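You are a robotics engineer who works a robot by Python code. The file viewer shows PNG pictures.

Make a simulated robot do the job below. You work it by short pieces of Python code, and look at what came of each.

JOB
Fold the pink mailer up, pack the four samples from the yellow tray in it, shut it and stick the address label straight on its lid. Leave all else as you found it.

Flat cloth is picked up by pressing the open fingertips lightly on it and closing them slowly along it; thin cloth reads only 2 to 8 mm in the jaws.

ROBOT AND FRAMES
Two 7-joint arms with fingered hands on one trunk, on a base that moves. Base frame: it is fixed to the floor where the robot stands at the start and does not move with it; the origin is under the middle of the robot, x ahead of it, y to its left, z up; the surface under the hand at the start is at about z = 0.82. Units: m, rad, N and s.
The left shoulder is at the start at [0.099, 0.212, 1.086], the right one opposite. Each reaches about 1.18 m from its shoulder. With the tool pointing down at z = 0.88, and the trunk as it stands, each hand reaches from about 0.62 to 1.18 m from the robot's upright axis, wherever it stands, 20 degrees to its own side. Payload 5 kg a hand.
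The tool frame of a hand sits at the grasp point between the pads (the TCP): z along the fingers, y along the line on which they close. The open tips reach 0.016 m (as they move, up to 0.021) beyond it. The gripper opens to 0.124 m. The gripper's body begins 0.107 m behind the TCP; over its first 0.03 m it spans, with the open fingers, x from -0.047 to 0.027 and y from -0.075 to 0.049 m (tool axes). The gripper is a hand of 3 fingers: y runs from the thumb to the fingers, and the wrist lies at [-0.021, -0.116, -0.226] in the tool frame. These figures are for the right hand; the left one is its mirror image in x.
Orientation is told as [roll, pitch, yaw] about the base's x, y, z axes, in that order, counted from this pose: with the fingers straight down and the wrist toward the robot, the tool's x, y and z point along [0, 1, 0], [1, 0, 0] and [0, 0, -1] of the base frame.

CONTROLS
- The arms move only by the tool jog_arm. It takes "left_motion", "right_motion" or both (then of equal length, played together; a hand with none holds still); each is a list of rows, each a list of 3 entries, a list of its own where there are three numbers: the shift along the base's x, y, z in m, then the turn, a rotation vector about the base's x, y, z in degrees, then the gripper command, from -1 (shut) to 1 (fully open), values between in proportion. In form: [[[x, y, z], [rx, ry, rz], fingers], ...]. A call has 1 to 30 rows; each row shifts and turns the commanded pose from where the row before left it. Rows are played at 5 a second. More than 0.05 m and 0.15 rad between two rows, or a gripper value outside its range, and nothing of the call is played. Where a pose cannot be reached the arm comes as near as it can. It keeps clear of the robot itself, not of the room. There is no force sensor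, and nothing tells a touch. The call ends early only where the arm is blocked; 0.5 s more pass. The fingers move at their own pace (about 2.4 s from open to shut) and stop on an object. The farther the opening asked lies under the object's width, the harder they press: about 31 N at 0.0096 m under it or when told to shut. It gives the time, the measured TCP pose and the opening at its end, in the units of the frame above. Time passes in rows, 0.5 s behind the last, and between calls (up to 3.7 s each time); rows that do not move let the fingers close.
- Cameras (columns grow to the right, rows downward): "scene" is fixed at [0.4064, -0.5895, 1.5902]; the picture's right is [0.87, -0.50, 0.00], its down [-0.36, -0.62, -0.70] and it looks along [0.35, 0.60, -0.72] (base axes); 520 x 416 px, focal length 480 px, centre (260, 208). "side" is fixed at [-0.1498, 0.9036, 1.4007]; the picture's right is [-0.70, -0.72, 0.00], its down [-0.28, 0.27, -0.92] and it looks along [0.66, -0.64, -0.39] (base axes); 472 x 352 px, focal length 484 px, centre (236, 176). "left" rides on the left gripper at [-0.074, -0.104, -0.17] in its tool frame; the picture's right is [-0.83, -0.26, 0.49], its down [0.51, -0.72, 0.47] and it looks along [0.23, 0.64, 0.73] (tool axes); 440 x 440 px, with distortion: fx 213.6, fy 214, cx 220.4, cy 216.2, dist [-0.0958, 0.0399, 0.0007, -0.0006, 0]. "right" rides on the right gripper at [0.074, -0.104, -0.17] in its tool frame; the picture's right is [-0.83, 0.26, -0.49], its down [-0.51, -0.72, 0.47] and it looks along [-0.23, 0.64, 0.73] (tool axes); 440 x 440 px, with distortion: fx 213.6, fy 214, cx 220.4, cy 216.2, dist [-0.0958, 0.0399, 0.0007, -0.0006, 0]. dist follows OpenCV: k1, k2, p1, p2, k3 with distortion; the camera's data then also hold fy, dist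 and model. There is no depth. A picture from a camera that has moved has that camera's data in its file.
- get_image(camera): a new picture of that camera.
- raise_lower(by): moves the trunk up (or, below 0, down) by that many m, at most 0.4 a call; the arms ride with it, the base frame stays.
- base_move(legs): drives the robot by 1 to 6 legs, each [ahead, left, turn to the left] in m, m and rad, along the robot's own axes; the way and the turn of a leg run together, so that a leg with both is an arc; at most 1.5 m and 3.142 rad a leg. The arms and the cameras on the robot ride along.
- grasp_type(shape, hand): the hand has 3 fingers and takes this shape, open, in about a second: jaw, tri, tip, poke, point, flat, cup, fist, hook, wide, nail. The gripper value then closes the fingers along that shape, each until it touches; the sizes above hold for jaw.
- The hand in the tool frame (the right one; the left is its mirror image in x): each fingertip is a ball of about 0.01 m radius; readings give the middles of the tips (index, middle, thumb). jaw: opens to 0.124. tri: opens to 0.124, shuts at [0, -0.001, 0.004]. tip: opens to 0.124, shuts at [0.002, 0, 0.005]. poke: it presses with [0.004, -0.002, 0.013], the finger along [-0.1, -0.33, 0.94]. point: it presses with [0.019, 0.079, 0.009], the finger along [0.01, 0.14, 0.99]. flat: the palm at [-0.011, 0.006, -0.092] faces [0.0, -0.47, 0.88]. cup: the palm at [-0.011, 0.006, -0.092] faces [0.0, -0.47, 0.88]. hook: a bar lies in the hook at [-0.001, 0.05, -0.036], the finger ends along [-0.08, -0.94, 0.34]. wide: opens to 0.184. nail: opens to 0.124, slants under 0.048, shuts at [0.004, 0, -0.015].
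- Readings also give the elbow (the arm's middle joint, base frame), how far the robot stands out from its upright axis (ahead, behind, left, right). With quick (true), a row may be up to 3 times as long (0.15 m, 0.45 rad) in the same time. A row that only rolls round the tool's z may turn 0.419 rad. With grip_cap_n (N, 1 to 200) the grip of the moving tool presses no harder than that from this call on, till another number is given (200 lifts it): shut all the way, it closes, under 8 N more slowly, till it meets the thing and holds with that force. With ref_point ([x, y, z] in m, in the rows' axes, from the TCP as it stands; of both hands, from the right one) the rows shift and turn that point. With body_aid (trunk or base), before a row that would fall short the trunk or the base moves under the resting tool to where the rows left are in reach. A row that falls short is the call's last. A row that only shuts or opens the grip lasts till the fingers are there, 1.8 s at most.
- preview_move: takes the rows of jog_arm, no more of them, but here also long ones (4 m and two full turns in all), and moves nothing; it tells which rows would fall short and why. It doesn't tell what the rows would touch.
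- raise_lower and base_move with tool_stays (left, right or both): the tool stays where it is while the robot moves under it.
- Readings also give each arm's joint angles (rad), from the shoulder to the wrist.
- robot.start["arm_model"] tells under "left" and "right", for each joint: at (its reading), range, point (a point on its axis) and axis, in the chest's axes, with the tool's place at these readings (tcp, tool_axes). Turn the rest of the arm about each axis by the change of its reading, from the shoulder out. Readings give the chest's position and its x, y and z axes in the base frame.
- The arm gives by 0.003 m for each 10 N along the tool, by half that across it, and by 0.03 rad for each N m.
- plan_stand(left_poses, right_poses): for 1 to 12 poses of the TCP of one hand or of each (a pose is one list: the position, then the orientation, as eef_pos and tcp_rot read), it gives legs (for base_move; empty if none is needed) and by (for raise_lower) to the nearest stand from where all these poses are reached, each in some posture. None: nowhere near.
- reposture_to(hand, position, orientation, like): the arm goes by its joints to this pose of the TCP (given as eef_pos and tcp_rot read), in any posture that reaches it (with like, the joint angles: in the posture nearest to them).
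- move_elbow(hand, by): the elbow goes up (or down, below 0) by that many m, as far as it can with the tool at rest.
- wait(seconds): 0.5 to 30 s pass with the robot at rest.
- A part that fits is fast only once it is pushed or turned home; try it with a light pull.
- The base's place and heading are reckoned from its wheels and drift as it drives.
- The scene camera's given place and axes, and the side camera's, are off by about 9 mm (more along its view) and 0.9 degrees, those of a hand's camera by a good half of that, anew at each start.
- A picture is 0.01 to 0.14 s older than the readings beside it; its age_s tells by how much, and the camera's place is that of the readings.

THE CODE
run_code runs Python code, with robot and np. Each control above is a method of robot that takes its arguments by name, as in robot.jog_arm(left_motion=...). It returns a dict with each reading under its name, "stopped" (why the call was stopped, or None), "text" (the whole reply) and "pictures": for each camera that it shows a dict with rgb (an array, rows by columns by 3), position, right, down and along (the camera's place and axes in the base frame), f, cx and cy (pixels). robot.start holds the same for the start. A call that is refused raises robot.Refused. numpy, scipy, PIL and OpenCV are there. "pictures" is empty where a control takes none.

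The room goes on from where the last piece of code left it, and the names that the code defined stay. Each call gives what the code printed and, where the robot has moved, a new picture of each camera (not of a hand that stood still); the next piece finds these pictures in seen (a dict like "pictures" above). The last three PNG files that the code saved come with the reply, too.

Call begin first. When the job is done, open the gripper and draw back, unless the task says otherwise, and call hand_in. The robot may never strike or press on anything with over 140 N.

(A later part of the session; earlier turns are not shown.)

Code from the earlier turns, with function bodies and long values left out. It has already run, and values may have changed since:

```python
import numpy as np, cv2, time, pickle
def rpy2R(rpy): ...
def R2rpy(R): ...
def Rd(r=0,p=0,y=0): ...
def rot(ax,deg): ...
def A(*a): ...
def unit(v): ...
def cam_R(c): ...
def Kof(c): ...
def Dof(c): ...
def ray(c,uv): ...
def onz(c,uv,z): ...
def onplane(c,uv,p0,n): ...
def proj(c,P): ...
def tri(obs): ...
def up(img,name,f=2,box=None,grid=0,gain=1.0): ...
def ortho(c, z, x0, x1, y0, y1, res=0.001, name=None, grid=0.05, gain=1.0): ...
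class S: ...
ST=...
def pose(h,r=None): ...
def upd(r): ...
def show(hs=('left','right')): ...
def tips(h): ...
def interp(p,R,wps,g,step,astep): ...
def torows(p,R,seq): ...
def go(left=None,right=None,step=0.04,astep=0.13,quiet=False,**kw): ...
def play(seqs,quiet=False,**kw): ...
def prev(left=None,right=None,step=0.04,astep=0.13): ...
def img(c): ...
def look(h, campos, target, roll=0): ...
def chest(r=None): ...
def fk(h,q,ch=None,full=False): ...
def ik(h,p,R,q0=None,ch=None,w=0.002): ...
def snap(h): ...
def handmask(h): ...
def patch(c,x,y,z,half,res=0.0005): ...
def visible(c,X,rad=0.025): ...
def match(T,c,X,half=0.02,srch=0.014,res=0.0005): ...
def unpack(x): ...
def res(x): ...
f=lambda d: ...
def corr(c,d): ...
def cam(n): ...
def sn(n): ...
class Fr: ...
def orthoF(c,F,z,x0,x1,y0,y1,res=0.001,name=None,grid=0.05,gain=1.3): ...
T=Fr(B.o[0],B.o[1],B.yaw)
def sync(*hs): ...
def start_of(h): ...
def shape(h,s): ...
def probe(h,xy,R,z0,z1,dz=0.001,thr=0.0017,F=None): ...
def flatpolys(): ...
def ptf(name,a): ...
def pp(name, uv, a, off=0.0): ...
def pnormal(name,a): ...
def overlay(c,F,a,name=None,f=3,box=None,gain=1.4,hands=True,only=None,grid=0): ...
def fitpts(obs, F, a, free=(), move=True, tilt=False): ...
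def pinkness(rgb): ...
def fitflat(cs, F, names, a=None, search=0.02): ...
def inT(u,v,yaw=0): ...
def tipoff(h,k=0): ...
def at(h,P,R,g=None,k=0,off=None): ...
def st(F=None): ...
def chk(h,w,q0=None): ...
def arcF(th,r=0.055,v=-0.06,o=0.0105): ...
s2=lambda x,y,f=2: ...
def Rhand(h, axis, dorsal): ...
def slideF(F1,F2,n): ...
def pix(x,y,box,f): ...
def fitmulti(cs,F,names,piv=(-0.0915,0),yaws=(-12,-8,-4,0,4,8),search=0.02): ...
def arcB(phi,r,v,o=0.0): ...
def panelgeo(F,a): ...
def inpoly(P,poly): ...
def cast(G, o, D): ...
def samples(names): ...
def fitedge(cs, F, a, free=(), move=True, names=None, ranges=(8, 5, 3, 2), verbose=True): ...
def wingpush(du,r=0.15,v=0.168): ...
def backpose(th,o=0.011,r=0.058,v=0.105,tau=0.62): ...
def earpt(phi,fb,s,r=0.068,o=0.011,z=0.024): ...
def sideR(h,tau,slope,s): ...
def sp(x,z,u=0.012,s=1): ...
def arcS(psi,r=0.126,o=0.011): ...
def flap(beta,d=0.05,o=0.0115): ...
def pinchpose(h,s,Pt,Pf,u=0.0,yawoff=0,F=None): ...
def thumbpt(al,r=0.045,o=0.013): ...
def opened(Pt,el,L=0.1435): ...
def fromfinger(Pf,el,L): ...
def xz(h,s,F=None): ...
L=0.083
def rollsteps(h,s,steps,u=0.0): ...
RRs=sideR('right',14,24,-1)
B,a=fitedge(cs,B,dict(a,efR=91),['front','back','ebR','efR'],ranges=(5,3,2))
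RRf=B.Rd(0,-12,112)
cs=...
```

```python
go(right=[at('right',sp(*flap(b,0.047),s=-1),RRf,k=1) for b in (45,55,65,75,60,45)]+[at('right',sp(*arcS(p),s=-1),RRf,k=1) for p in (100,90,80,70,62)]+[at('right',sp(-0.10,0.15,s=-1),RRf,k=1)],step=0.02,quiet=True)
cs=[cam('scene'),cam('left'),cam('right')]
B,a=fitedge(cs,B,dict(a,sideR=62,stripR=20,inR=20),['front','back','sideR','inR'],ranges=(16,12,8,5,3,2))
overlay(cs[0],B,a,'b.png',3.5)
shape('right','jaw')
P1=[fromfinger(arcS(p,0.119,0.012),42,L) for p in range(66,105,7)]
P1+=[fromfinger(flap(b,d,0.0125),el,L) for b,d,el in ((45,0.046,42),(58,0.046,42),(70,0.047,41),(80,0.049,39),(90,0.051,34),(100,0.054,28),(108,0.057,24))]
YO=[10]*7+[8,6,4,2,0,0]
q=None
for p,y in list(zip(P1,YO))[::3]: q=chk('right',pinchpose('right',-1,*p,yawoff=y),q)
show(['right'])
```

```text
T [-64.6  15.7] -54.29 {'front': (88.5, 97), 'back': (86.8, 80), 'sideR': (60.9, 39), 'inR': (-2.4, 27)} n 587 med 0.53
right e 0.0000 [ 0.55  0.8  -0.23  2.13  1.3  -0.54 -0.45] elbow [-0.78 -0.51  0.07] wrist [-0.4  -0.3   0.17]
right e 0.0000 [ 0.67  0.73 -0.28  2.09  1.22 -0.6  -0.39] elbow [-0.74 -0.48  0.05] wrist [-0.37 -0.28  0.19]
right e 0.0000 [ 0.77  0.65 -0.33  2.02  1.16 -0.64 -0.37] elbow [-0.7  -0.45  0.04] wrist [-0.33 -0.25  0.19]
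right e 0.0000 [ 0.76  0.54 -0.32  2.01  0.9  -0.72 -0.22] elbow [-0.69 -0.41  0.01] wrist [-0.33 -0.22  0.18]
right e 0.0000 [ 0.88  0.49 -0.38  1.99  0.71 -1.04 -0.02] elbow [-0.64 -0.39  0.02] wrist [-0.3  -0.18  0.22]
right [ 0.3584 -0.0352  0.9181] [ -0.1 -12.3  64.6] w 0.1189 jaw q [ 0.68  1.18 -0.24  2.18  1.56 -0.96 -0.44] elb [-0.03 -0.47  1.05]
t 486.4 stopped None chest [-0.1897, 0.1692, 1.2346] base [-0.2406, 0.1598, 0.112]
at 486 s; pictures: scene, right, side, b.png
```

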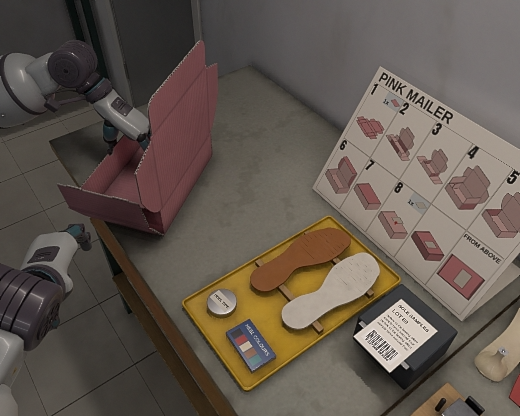

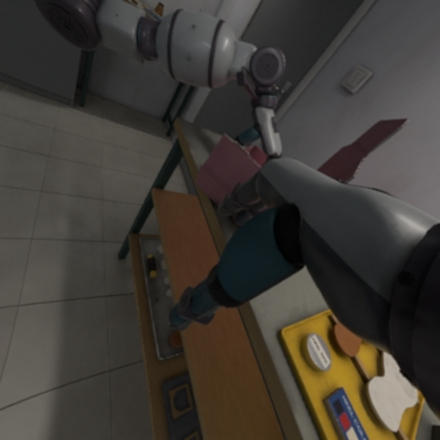

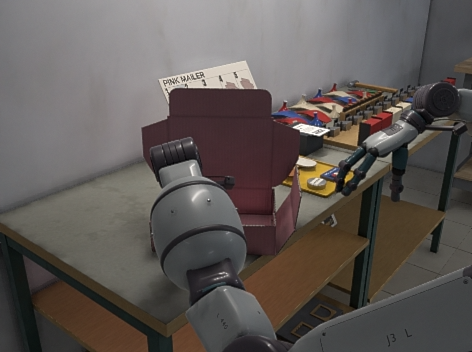

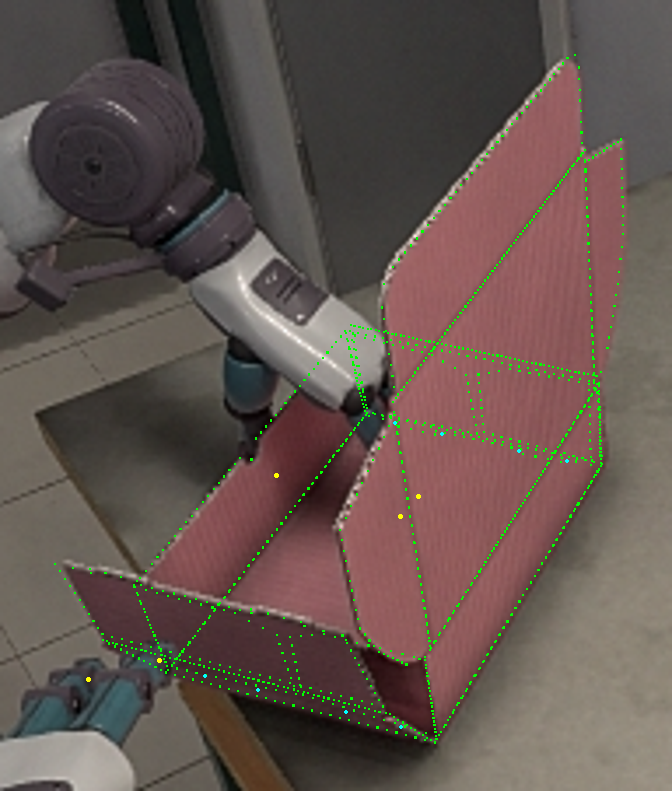

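```python
w=pinchpose('right',-1,*fromfinger((-0.095,0.115),42,L),yawoff=10)
go(right=[(None,None,w[2])]*2,quiet=True)
go(right=[w],quiet=True); go(right=[(None,None,w[2])],quiet=True); print(ST.r['right_width'],xz('right',-1)); show(['right'])
go(right=[pinchpose('right',-1,*fromfinger(arcS(58,0.119,0.012),42,L),yawoff=10)]+[pinchpose('right',-1,*p,yawoff=y) for p,y in zip(P1,YO)],step=0.01,astep=0.08,quiet=True); print(xz('right',-1)); st(B); show(['right'])
cs=[cam('scene'),cam('left'),cam('right')]
B1,a1=fitedge(cs,B,dict(a,sideR=89,stripR=54,inR=52),['front','back','sideR','inR'],ranges=(8,5,3,2))
overlay(cs[1],B1,a1,'a.png',3,(170,0,440,260)); overlay(cs[0],B1,a1,'b.png',3.5)
```

```text
0.0625 [[-98.0, 115.0], [-94.0, 114.0], [-158.0, 59.0]]
right [0.3966 0.0573 0.9108] [ -0.1 -42.3  52.1] w 0.0625 jaw q [ 0.46  0.89 -0.18  2.19  1.36 -0.47 -0.46] elb [-0.08 -0.4   0.92]
t 490.7 stopped None chest [-0.1899, 0.1691, 1.2346] base [-0.2406, 0.1599, 0.112]
[[62.0, 73.0], [62.0, 72.0], [-14.0, 40.0]]
left jaw tips [[-10.5, 28.0, 11.3], [-9.4, 51.9, 13.5], [-108.6, 37.7, 16.4]] dev [0.5 0.8 8.7]
right jaw tips [[-9.3, -72.7, 73.5], [14.3, -72.5, 72.4], [-1.0, -149.0, 39.6]] dev [-0.9 -1.8 -1.7]
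right [0.5081 0.1602 0.8812] [ -0.2 -24.2  42.5] w 0.0626 jaw q [ 0.88  0.51 -0.4   2.    0.71 -1.01 -0.  ] elb [ 0.07 -0.24  0.85]
t 496.6 stopped None chest [-0.1902, 0.1696, 1.2346] base [-0.2406, 0.1599, 0.112]
T [-67.7  13.9] -54.01 {'front': (89.6, 87), 'back': (86.7, 64), 'sideR': (91.8, 65), 'inR': (50.7, 21)} n 548 med 0.49
at 497 s; pictures: scene, right, side, a.png, b.png
```

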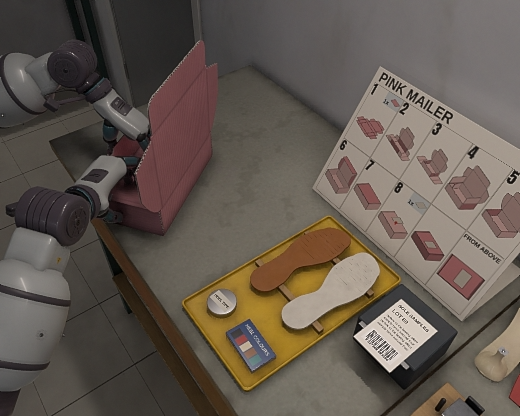

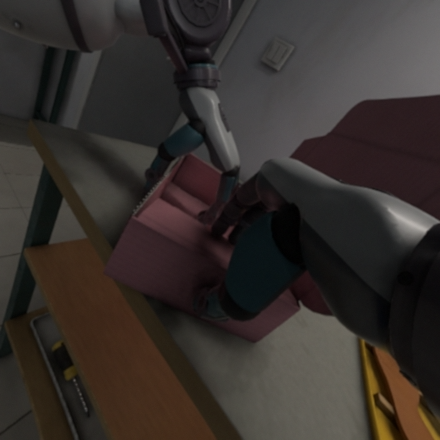

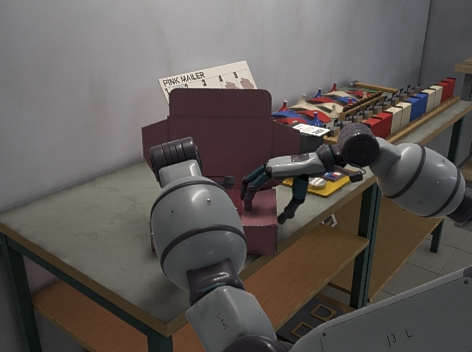

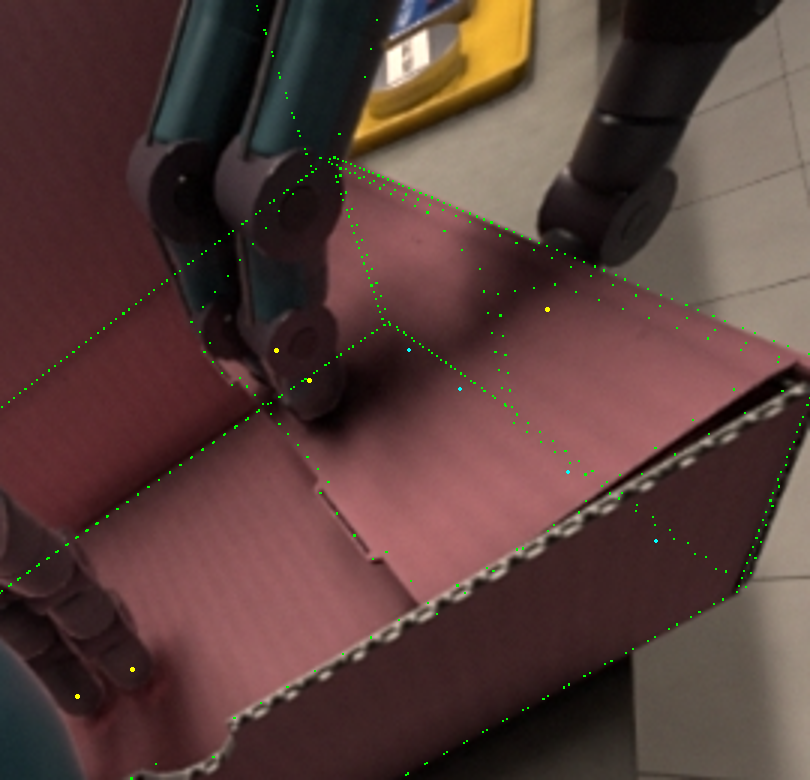

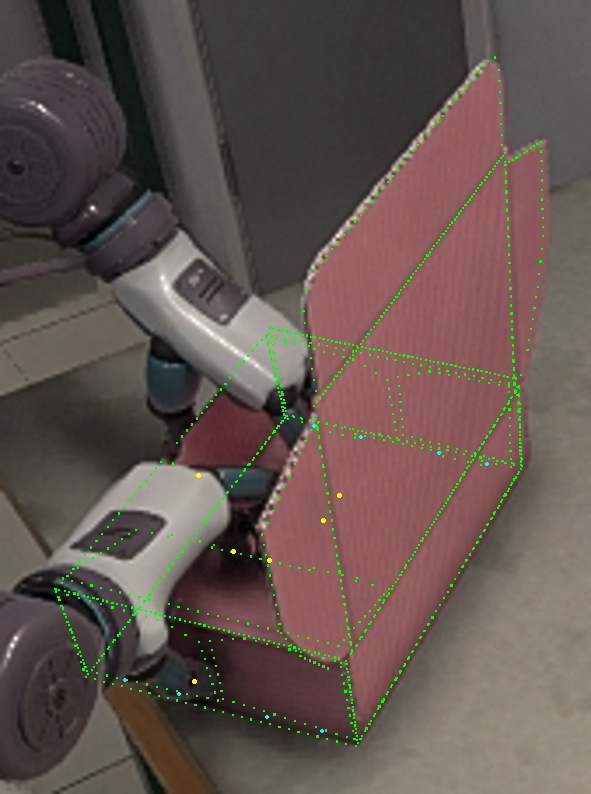

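```python
ok=rollsteps('right',-1,[(116,0.054,0.041),(124,0.052,0.040),(132,0.051,0.039),(140,0.050,0.038),(148,0.049,0.037),(156,0.049,0.036),(162,0.049,0.035)])
if ok:
    for xf,g in ((0.027,-0.77),(0.022,-0.9),(0.018,-1),(0.018,-1)):
        w=pinchpose('right',-1,A(-0.012,0.036),A(xf,0.036))
        go(right=[(w[0],w[1],g)]*2,step=0.003,quiet=True); print(xz('right',-1),ST.r['right_width'],((pose('right')[0]-ST.cmd['right'][0])@B.R*1e3).round(1))
up(cam('left'),'a.png',3.5,(200,20,440,230),gain=1.9)
```

```text
116 [60. 67.] [-12.  41.] -0.09 -> [[58.0, 65.0], [58.0, 64.0], [-12.0, 41.0]] 0.0538 [-0.5  0.1 -1.8]
124 [56. 60.] [-12.  40.] -0.18 -> [[52.0, 58.0], [53.0, 58.0], [-13.0, 40.0]] 0.0467 [ 0.8 -1.1 -1.1]
132 [52. 54.] [-12.  39.] -0.26 -> [[52.0, 52.0], [53.0, 53.0], [-15.0, 39.0]] 0.0454 [-1.3  0.  -0.6]
140 [48. 48.] [-12.  38.] -0.34 -> [[47.0, 47.0], [48.0, 49.0], [-13.0, 40.0]] 0.0421 [-0.2 -1.2 -0.5]
148 [43. 43.] [-12.  37.] -0.43 -> [[41.0, 43.0], [43.0, 45.0], [-12.0, 39.0]] 0.0354 [0.5 0.5 0.4]
156 [38. 38.] [-12.  36.] -0.52 -> [[35.0, 38.0], [37.0, 39.0], [-12.0, 37.0]] 0.0271 [-0.8 -0.4 -0.1]
162 [33. 34.] [-12.  35.] -0.59 -> [[31.0, 33.0], [33.0, 35.0], [-13.0, 36.0]] 0.0252 [ 0.6 -0.4 -0.3]
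[[24.0, 34.0], [26.0, 35.0], [-12.0, 36.0]] 0.0196 [ 1.  -1.3 -2. ]
[[26.0, 33.0], [25.0, 35.0], [-10.0, 35.0]] 0.0176 [-1.2  1.6 -2.6]
[[24.0, 33.0], [24.0, 35.0], [-12.0, 35.0]] 0.0175 [ 0.2  2.2 -2.4]
[[24.0, 33.0], [24.0, 35.0], [-12.0, 35.0]] 0.0175 [ 0.2  2.1 -2.4]
at 511 s; pictures: scene, right, side, a.png
```

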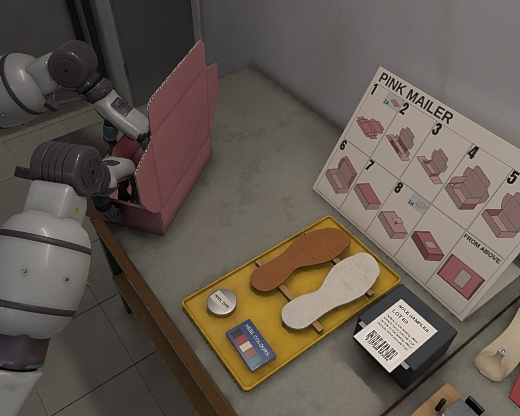

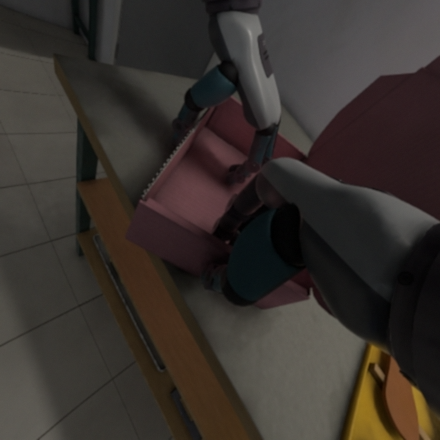

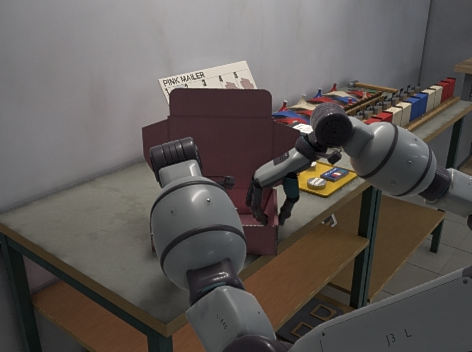

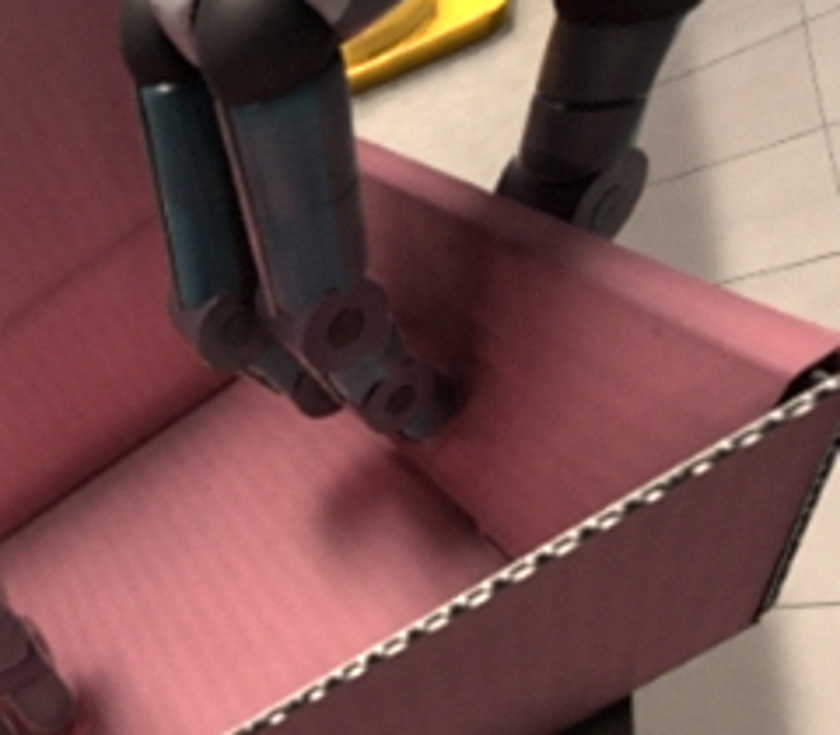

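```python
cs=[cam('scene'),cam('left'),cam('right')]
a2=dict(a,sideR=90,stripR=90,inR=90)
overlay(cs[1],B,a2,'a.png',6,(270,60,440,200),gain=2.2,only=['base','inR','sideR','stripR','front'])
overlay(cs[2],B,a2,'b.png',6,(120,160,260,300),gain=2.4,only=['base','inR','sideR','stripR','front'])
print(ST.r['right_fingertips'])
```

```text
[[0.0074, 0.0189, 0.005], [-0.0145, 0.0187, 0.0038], [-0.0004, -0.0167, 0.003]]
at 511 s; pictures: a.png, b.png
```

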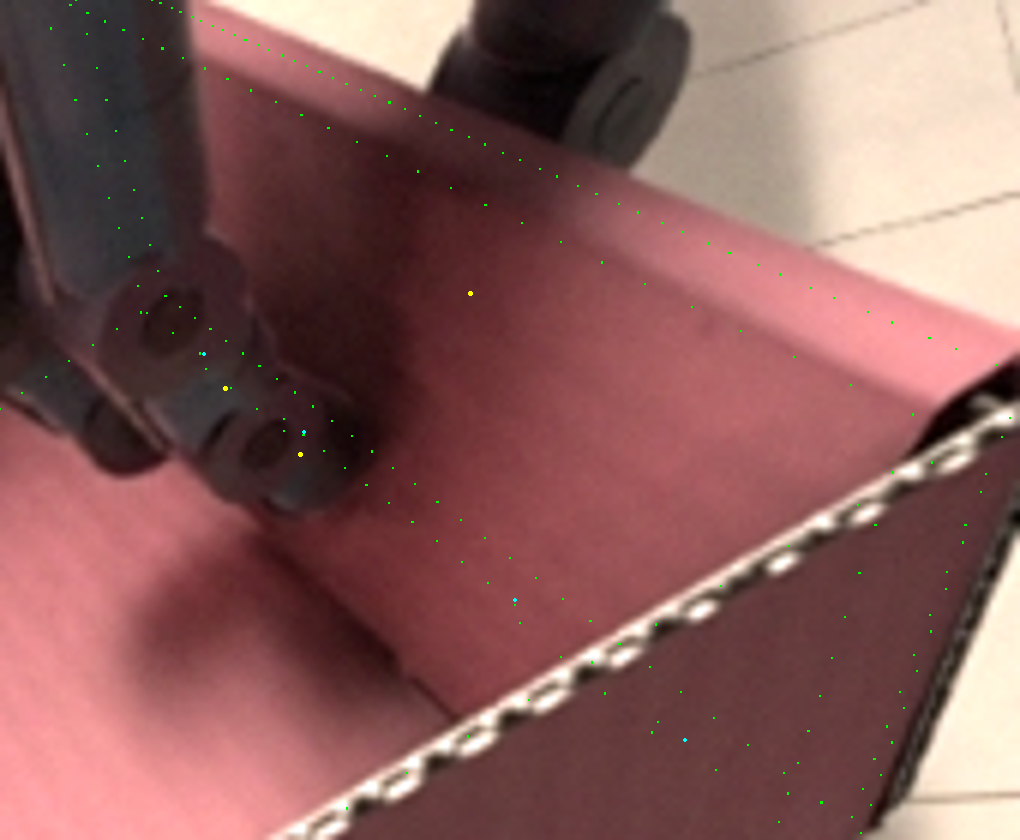

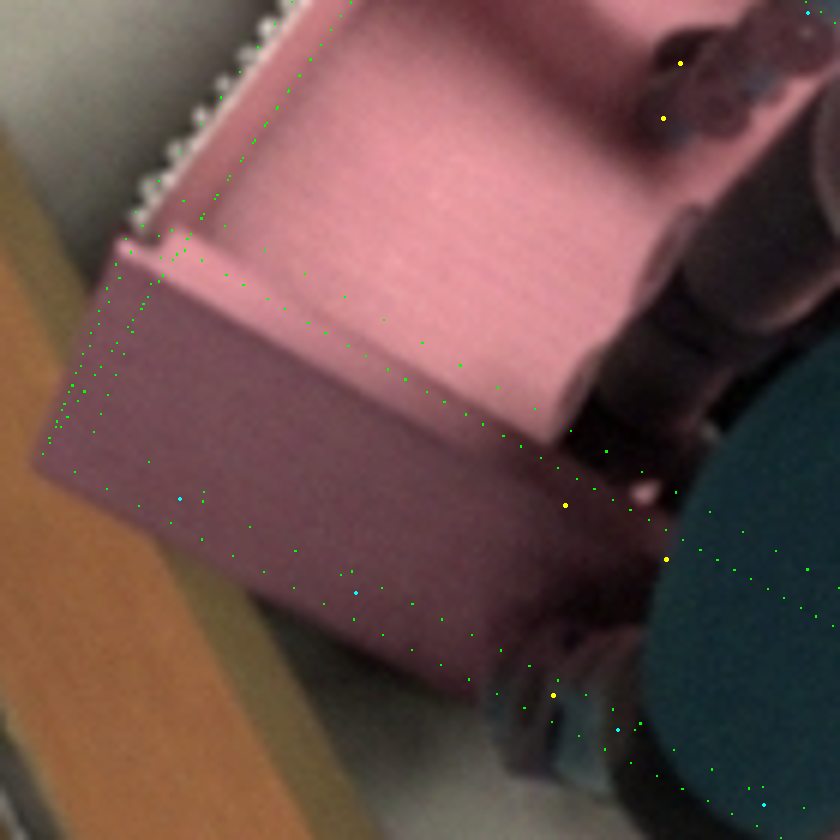

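```python
def rep(): print(xz('right',-1),ST.r['right_width'],((pose('right')[0]-ST.cmd['right'][0])@B.R*1e3).round(1))
w=pinchpose('right',-1,A(-0.014,0.030),A(0.031,0.028))
go(right=[(None,None,-0.55)]*2,quiet=True); rep()
go(right=[(w[0],w[1],-0.55)],step=0.004,quiet=True); rep()
for xf,zf,g in ((0.025,0.030,-0.8),(0.020,0.032,-1),(0.018,0.033,-1)):
    w=pinchpose('right',-1,A(-0.013,0.030),A(xf,zf))
    go(right=[(w[0],w[1],g)]*3,step=0.003,quiet=True,grip_cap_n=200); rep()
up(cam('left'),'a.png',3.5,(200,20,440,230),gain=1.9)
```

```text
[[28.0, 35.0], [28.0, 35.0], [-19.0, 37.0]] 0.0313 [ 0.1 -0.1 -0.9]
[[31.0, 27.0], [32.0, 28.0], [-14.0, 31.0]] 0.0285 [ 0.1 -1.  -1.2]
[[23.0, 28.0], [24.0, 30.0], [-12.0, 30.0]] 0.0222 [ 0.2 -0.6 -2.3]
[[15.0, 29.0], [16.0, 31.0], [-9.0, 32.0]] 0.0129 [ 0.7 -0.7 -3.2]
[[16.0, 30.0], [17.0, 31.0], [-9.0, 31.0]] 0.0121 [-0.5  0.6 -4. ]
at 517 s; pictures: scene, right, side, a.png
```

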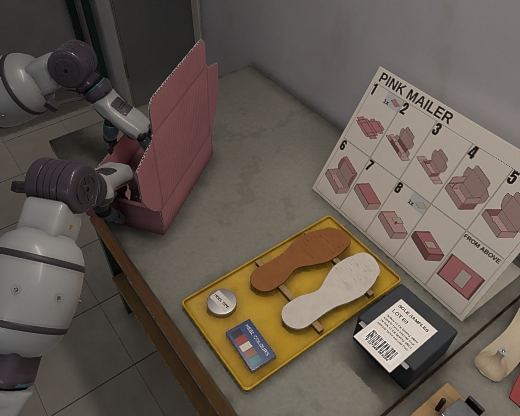

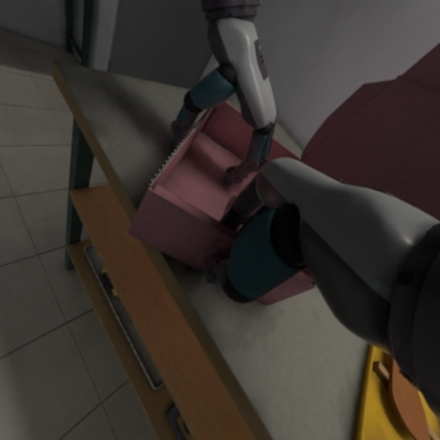

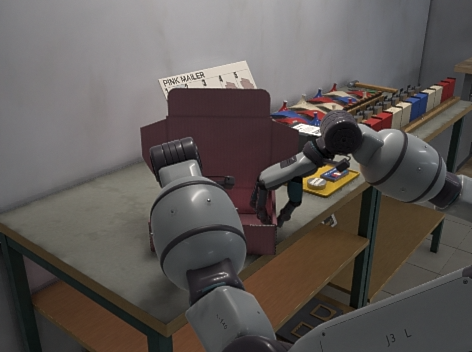

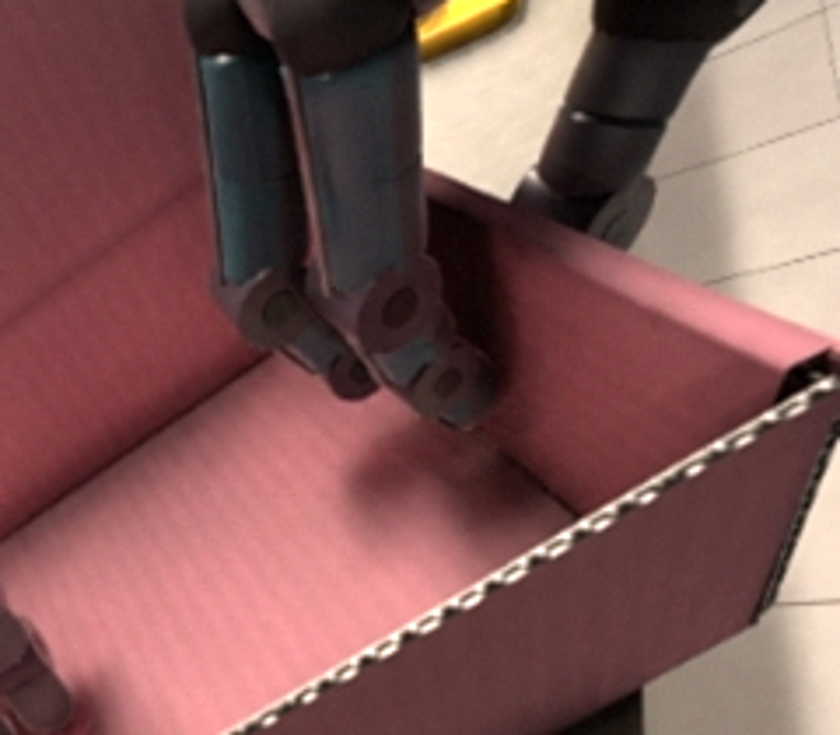

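```python
w=pinchpose('right',-1,A(-0.013,0.0275),A(0.018,0.0265))
go(right=[(w[0],w[1],-1)]*2,step=0.002,quiet=True); rep()
go(right=[(None,None,-0.45)]*2,quiet=True); rep()
go(right=[(ST.cmd['right'][0]+A(0,0,0.09),None),(B.w(-0.02,-0.27,0.16),B.Rd(0,-10,95))],step=0.025,quiet=True)
a.update(sideR=89,stripR=90,inR=90,efR=90,ebR=90)
cs=[cam('scene'),cam('side'),cam('left'),cam('right')]
B,a=fitedge(cs,B,a,['front','back','lid','sideR','sideL','wingR','wingL','tuck'],ranges=(5,3,2))
overlay(cs[2],B,a,'a.png',5,(240,40,440,220),gain=2.0,only=['base','inR','sideR','stripR','front'])
overlay(cs[0],B,a,'b.png',3.5)
```

```text
[[16.0, 29.0], [16.0, 29.0], [-9.0, 33.0]] 0.0123 [-0.9 -0.2  0.9]
[[30.0, 25.0], [28.0, 26.0], [-26.0, 27.0]] 0.0332 [-0.1 -0.1 -1.3]
T [-65.3  16.2] -54.07 {'front': (89.4, 156), 'back': (81.9, 74), 'lid': (8.3, 6), 'sideR': (90.2, 124), 'sideL': (90.0, 26), 'wingR': (-3.0, 35), 'wingL': (2.0, 60), 'tuck': (-5.0, 92)} n 855 med 0.44
at 523 s; pictures: scene, right, side, a.png, b.png
```

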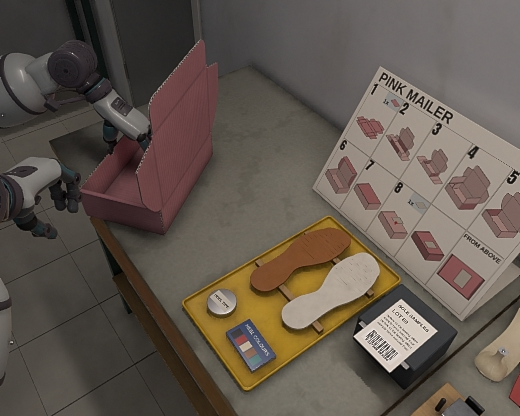

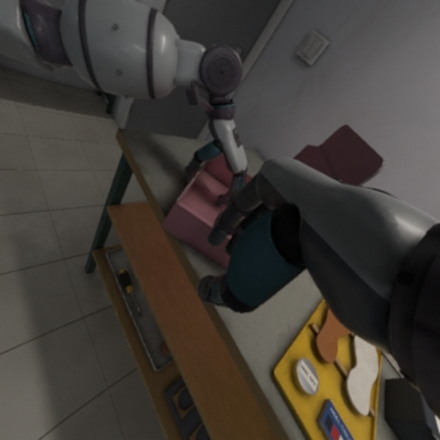

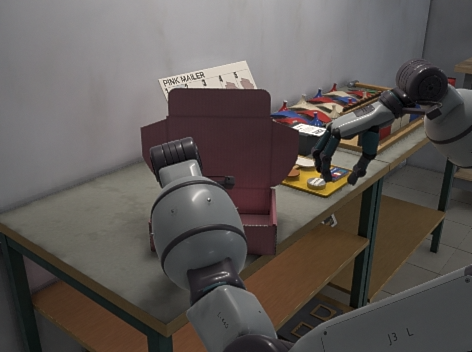

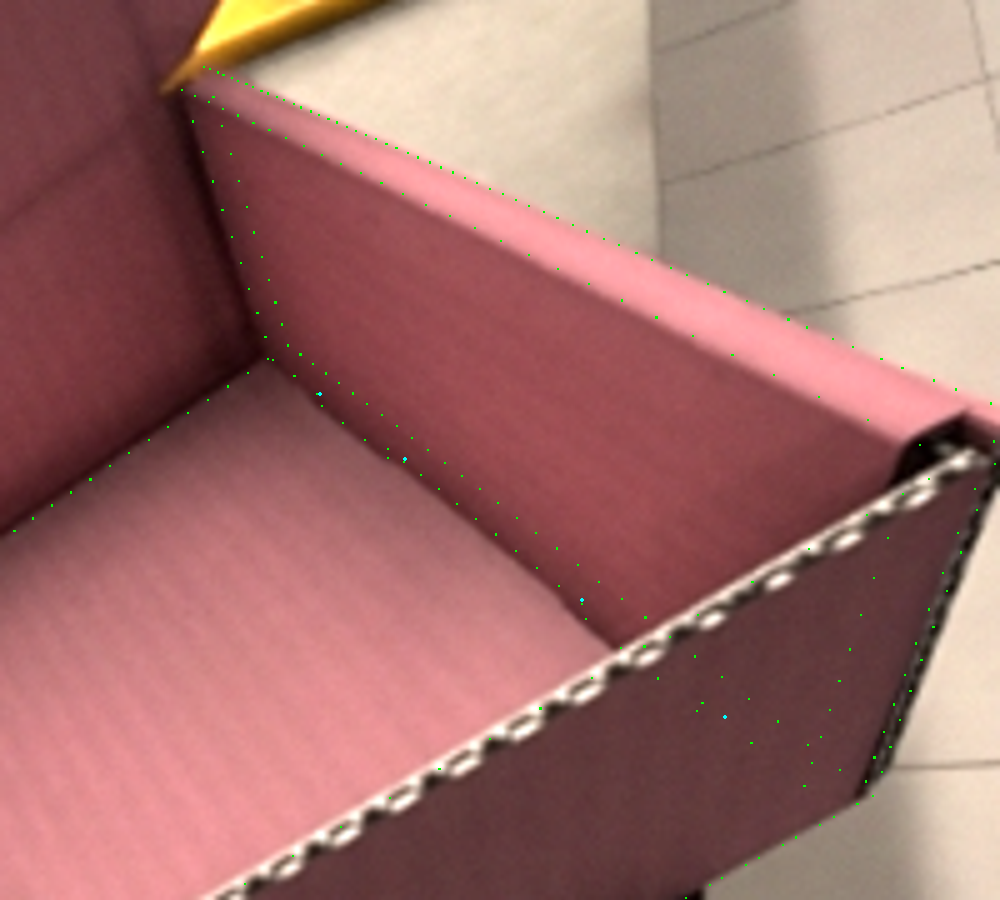

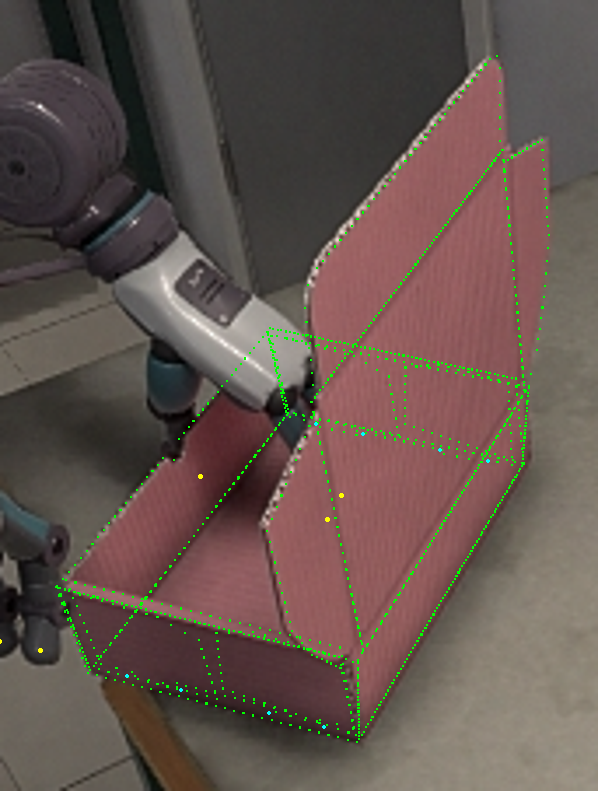

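```python
a.update(back=86,lid=2,tuck=0,wingR=0,wingL=3)
RLh=B.Rd(0,10,0)
go(left=[(B.w(-0.059,0.03,0.11),None)],step=0.03,quiet=True); go(left=[(None,None,-0.2)]*2,quiet=True)
go(left=[(B.w(-0.005,0.02,0.11),RLh),(B.w(-0.005,0.02,0.04),RLh),(B.w(0.008,0.02,0.034),RLh)],step=0.02,quiet=True)
go(left=[(B.w(0.008,0.02,0.016),RLh)],step=0.005,quiet=True); st(B)
def wingpose(h,s,Pt,Pf,z=0.165,U=0.099,F=None):
    F=F or B
    to=lambda P:A(U-P[1],s*(0.1245-P[0]),z)
    t,f=to(Pt),to(Pf); y=unit(f-t); x=A(0,0,-s); zt=np.cross(x,y); R=F.R@np.array([x,y,zt]).T
    return (F.w((t+f)/2)-R@A(0,0,0.0048),R,float(np.clip((np.linalg.norm(f-t)/2-0.041)/0.031,-1,1)))
def wthumb(phi,d=0.046,o=0.013):
    t=np.radians(phi); return A(-d*np.cos(t)-o*np.sin(t),d*np.sin(t)-o*np.cos(t))
def wpair(phi,L,wf=-0.013,**k):
    Pt=wthumb(phi,**k); return Pt,A(Pt[0]+np.sqrt(L*L-(Pt[1]-wf)**2),wf)
LW=0.076
WP=[wpair(0,LW,-0.05,o=0.035),wpair(0,LW,-0.034),wpair(15,LW,-0.027),wpair(30,LW,-0.021),wpair(45,LW,-0.016)]+[wpair(p,LW) for p in (60,75,90,100,110)]
q=None
for p in WP[::3]+[wpair(138,0.056)]:
    w=wingpose('right',-1,*p); print((p[0]*1e3).round(),(p[1]*1e3).round(),round(w[2],2),np.linalg.det(w[1]).round(),end=' '); q=chk('right',w,q)
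cs=[cam('scene'),cam('side'),cam('left'),cam('right')]
overlay(cs[3],B,a,'a.png',2.5)
```

```text
left jaw tips [[40.3, 12.8, 12.0], [43.2, 35.0, 11.5], [-25.8, 20.7, 24.6]] dev [2.1 0.5 5.6]
right jaw tips [[-30.8, -242.0, 159.4], [-7.5, -241.6, 160.1], [-18.8, -295.9, 150.6]] dev [-0.6  0.8 -0.6]
[-46. -35.] [ 29. -50.] -0.1 1.0 right e 0.0000 [ 1.16  0.3   0.13  1.12  1.73 -1.61  0.25] elbow [-0.52 -0.32  0.07] wrist [-0.1  -0.43  0.14]
[-46.  12.] [ 22. -21.] -0.1 1.0 right e 0.0000 [ 0.95  0.23  0.21  1.48  1.6  -1.37  0.41] elbow [-0.59 -0.29  0.  ] wrist [-0.19 -0.4   0.14]
[-24.  41.] [ 29. -13.] -0.1 1.0 right e 0.0000 [ 0.79  0.09  0.25  1.76  1.3  -1.1   0.57] elbow [-0.66 -0.23 -0.04] wrist [-0.27 -0.33  0.14]
[ 4. 48.] [ 49. -13.] -0.1 1.0 right e 0.0000 [ 0.77  0.02  0.24  1.81  1.14 -0.99  0.63] elbow [-0.66 -0.19 -0.04] wrist [-0.28 -0.29  0.14]
[25. 40.] [ 42. -13.] -0.42 1.0 right e 0.0000 [ 0.71 -0.23  0.28  1.95  0.71 -0.83  0.73] elbow [-0.69 -0.07 -0.04] wrist [-0.32 -0.22  0.14]
at 529 s; pictures: scene, left, side, a.png
```

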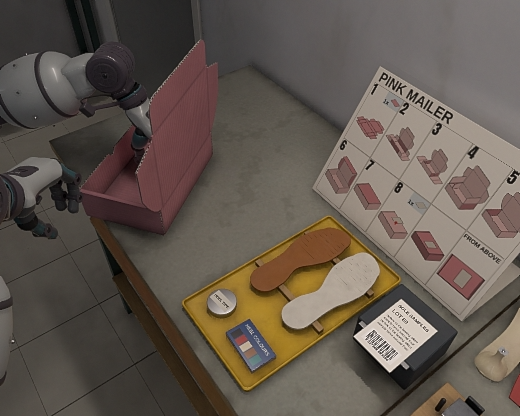

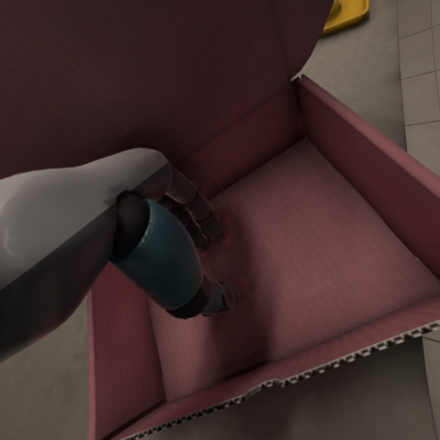

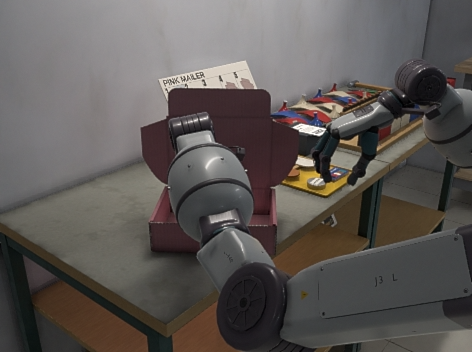

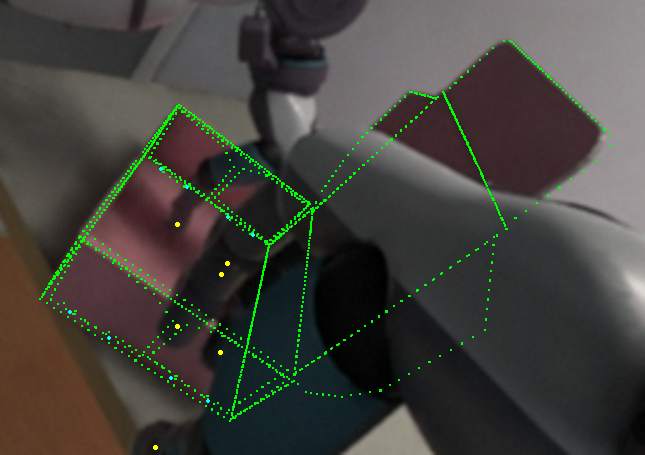

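```python
w0=wingpose('right',-1,*WP[0])
go(right=[(B.w(0.02,-0.30,0.20),None,w0[2]),(w0[0]+B.R@A(0.0,-0.16,0.04),w0[1],w0[2])],quiet=True); show(['right'])
go(right=[(w0[0]+B.R@A(0.005,-0.06,0.02),w0[1],w0[2])],quiet=True); show(['right'])
pts=fk('right',ST.r['right_joint angles'],full=True)[2]; print(T.l(pts[3]),T.l(pts[5])); st(B)
```

```text
right [ 0.4722 -0.0712  1.0243] [90.  -0.2 31.2] w 0.0552 jaw q [ 0.9   0.53  0.17  1.46  2.01 -1.58  0.39] elb [ 0.07 -0.26  0.87]
t 532.3 stopped None chest [-0.1882, 0.1699, 1.2356] base [-0.2406, 0.1599, 0.112]
right [ 0.5509 -0.0078  1.0044] [89.7 -0.1 31.2] w 0.0552 jaw q [ 1.07  0.44  0.04  1.24  1.92 -1.55  0.29] elb [ 0.14 -0.21  0.89]
t 534.1 stopped None chest [-0.1898, 0.1693, 1.2362] base [-0.2406, 0.1599, 0.112]
[-0.5663 -0.381   0.0653] [-0.1442 -0.4748  0.1617]
left jaw tips [[41.0, 12.9, 13.6], [41.7, 36.9, 12.3], [-27.5, 21.7, 26.5]] dev [0.5 1.5 7.4]
right jaw tips [[154.7, -156.3, 191.7], [154.5, -155.9, 168.2], [140.5, -231.3, 182.4]] dev [ 1.1  0.2 -1.6]
at 534 s; pictures: scene, right, side
```

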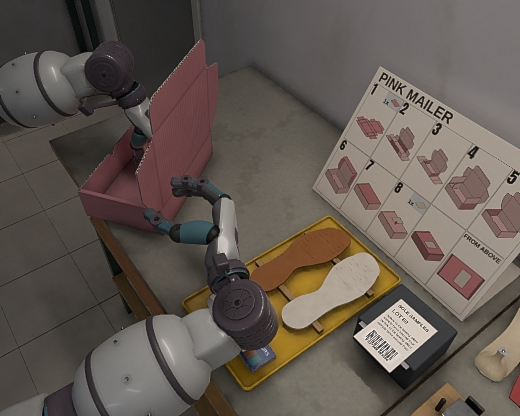

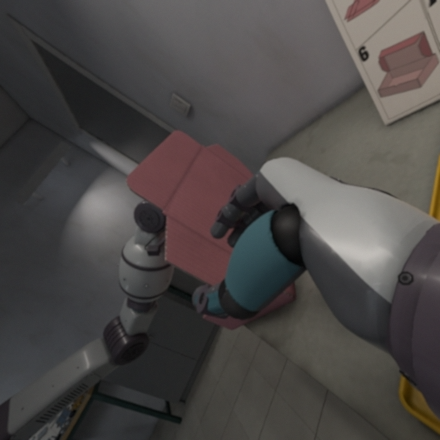

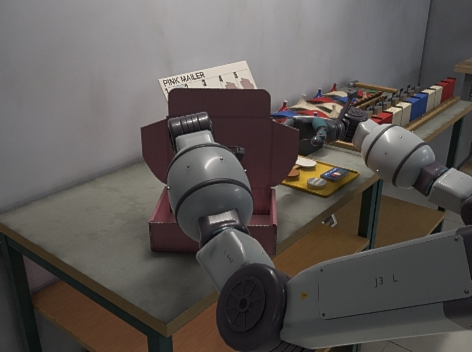

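```python
r=upd(robot.move_elbow(hand='right',by=0.10)); show(['right']); st(B)
go(right=[wingpose('right',-1,*WP[0],z=0.172)],step=0.015,quiet=True); show(['right'])
go(right=[wingpose('right',-1,*p,z=0.172) for p in WP[1:6]],step=0.008,astep=0.06,quiet=True); st(B); show(['right'])
cs=[cam('scene'),cam('side'),cam('left'),cam('right')]
B1,a1=fitedge(cs,B,dict(a,wingR=55,lid=5),['lid','wingR'],ranges=(14,12,8,5,3,2))
overlay(cs[0],B1,a1,'a.png',3.5); overlay(cs[3],B1,a1,'b.png',2.5)
```

```text
right [ 0.5512 -0.0069  1.0039] [89.9 -0.1 31.2] w 0.0552 jaw q [ 1.2   0.81 -0.61  1.24  2.52 -1.22  0.04] elb [ 0.14 -0.34  0.98]
t 535.9 stopped None chest [-0.1896, 0.1695, 1.2361] base [-0.2406, 0.1599, 0.112]
left jaw tips [[41.3, 12.7, 13.2], [40.2, 37.4, 12.5], [-29.0, 22.1, 26.6]] dev [-1.   1.9  7.5]
right jaw tips [[154.2, -155.5, 191.2], [153.9, -155.0, 167.7], [140.1, -230.5, 182.0]] dev [ 0.6  1.  -2.1]
right [0.5918 0.0368 0.9926] [89.8  0.  31.2] w 0.0552 jaw q [ 1.28  0.69 -0.64  1.11  2.46 -1.23  0.03] elb [ 0.17 -0.3   0.98]
t 537.4 stopped None chest [-0.1896, 0.1694, 1.2361] base [-0.2406, 0.1599, 0.112]
left jaw tips [[40.7, 12.2, 13.8], [41.4, 36.0, 12.8], [-27.9, 20.9, 26.8]] dev [0.1 0.6 7.8]
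right jaw tips [[112.2, -100.2, 178.9], [112.2, -99.6, 155.4], [67.5, -161.9, 170.9]] dev [ 0.8 -1.3 -1.4]
right [0.5562 0.0769 0.9916] [90.   0.   4.9] w 0.0563 jaw q [ 1.    0.87 -0.61  1.66  2.4  -0.45  0.16] elb [ 0.08 -0.37  0.96]
t 540.2 stopped None chest [-0.1896, 0.1689, 1.2358] base [-0.2406, 0.1599, 0.112]
T [-63.   13.9] -54.37 {'lid': (22.8, 5), 'wingR': (15.9, 39)} n 767 med 0.5
at 540 s; pictures: scene, right, side, a.png, b.png
```

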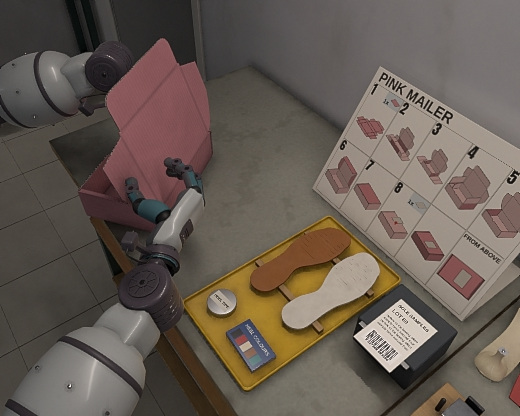

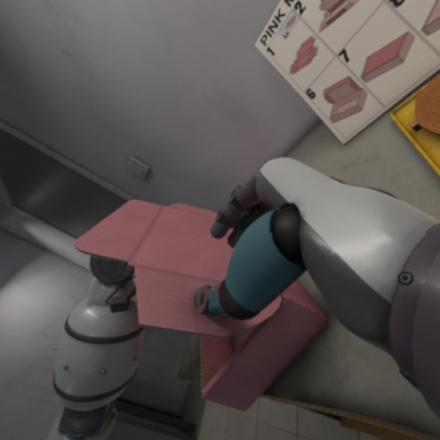

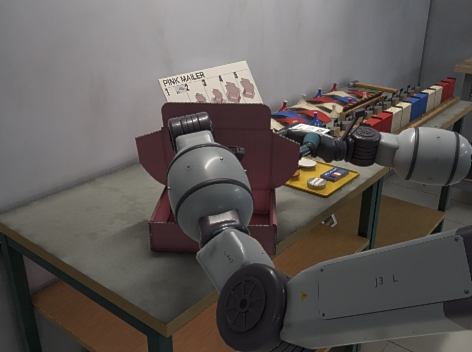

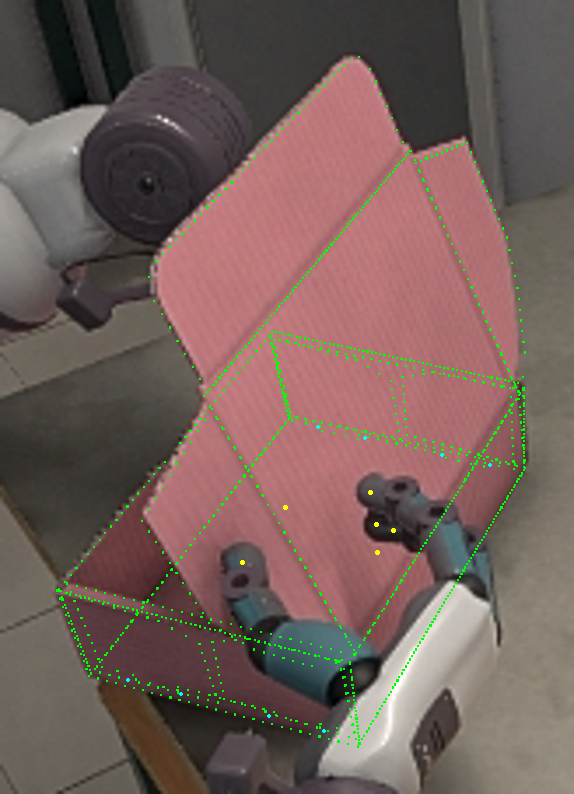

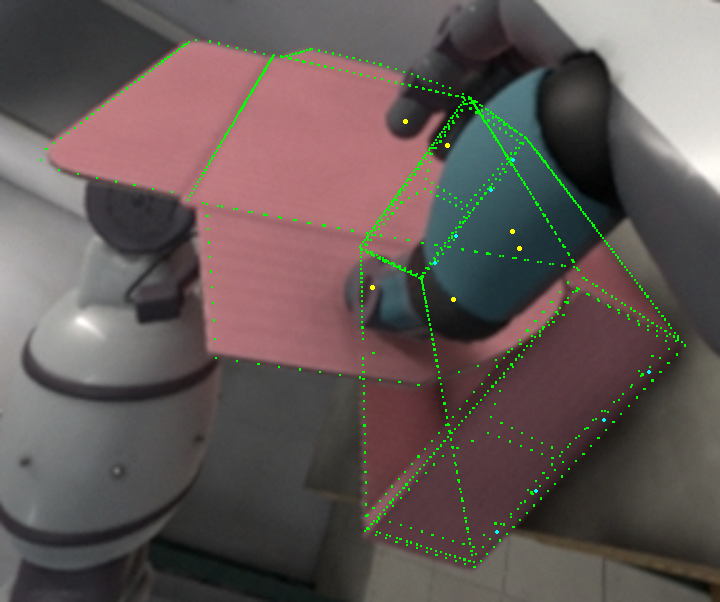

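```python
pL0,RL0,_=ST.cmd['left']; piv=pL0+RL0@A(0,0.035,0.005)
def tipL(dp):
    Rr=rot(B.R@A(0,1,0),dp); return (piv+Rr@(pL0-piv),Rr@RL0)
for dp in (5,10):
    go(left=[tipL(dp)],step=0.005,astep=0.03,quiet=True); st(B)
    cs=[cam('scene'),cam('right')]
    B1,a1=fitedge(cs,B1,a1,['back','lid','wingR'],ranges=(14,12,8,5,3,2))
overlay(cs[0],B1,a1,'a.png',3.5); overlay(cs[1],B1,a1,'b.png',2.5)
```

```text
left jaw tips [[41.4, 11.7, 13.3], [39.5, 37.0, 14.4], [-28.4, 20.6, 32.4]] dev [-1.8  0.6  7.8]
right jaw tips [[112.3, -100.2, 179.2], [112.2, -99.7, 155.7], [67.8, -160.1, 171.1]] dev [ 0.8 -1.4 -1.1]
T [-62.6  12.4] -55.29 {'back': (89.1, 37), 'lid': (15.7, 3), 'wingR': (17.3, 18)} n 383 med 0.5
left jaw tips [[47.2, 13.3, 13.1], [43.7, 36.4, 14.7], [-23.3, 20.1, 38.5]] dev [1.4 0.3 8.8]
right jaw tips [[113.4, -101.1, 179.2], [113.3, -100.5, 155.7], [68.8, -162.7, 172.9]] dev [ 1.9 -2.2 -1.1]
T [-58.8  11. ] -57.52 {'back': (88.9, 38), 'lid': (12.0, 3), 'wingR': (21.9, 16)} n 393 med 0.5
at 542 s; pictures: scene, left, side, a.png, b.png
```

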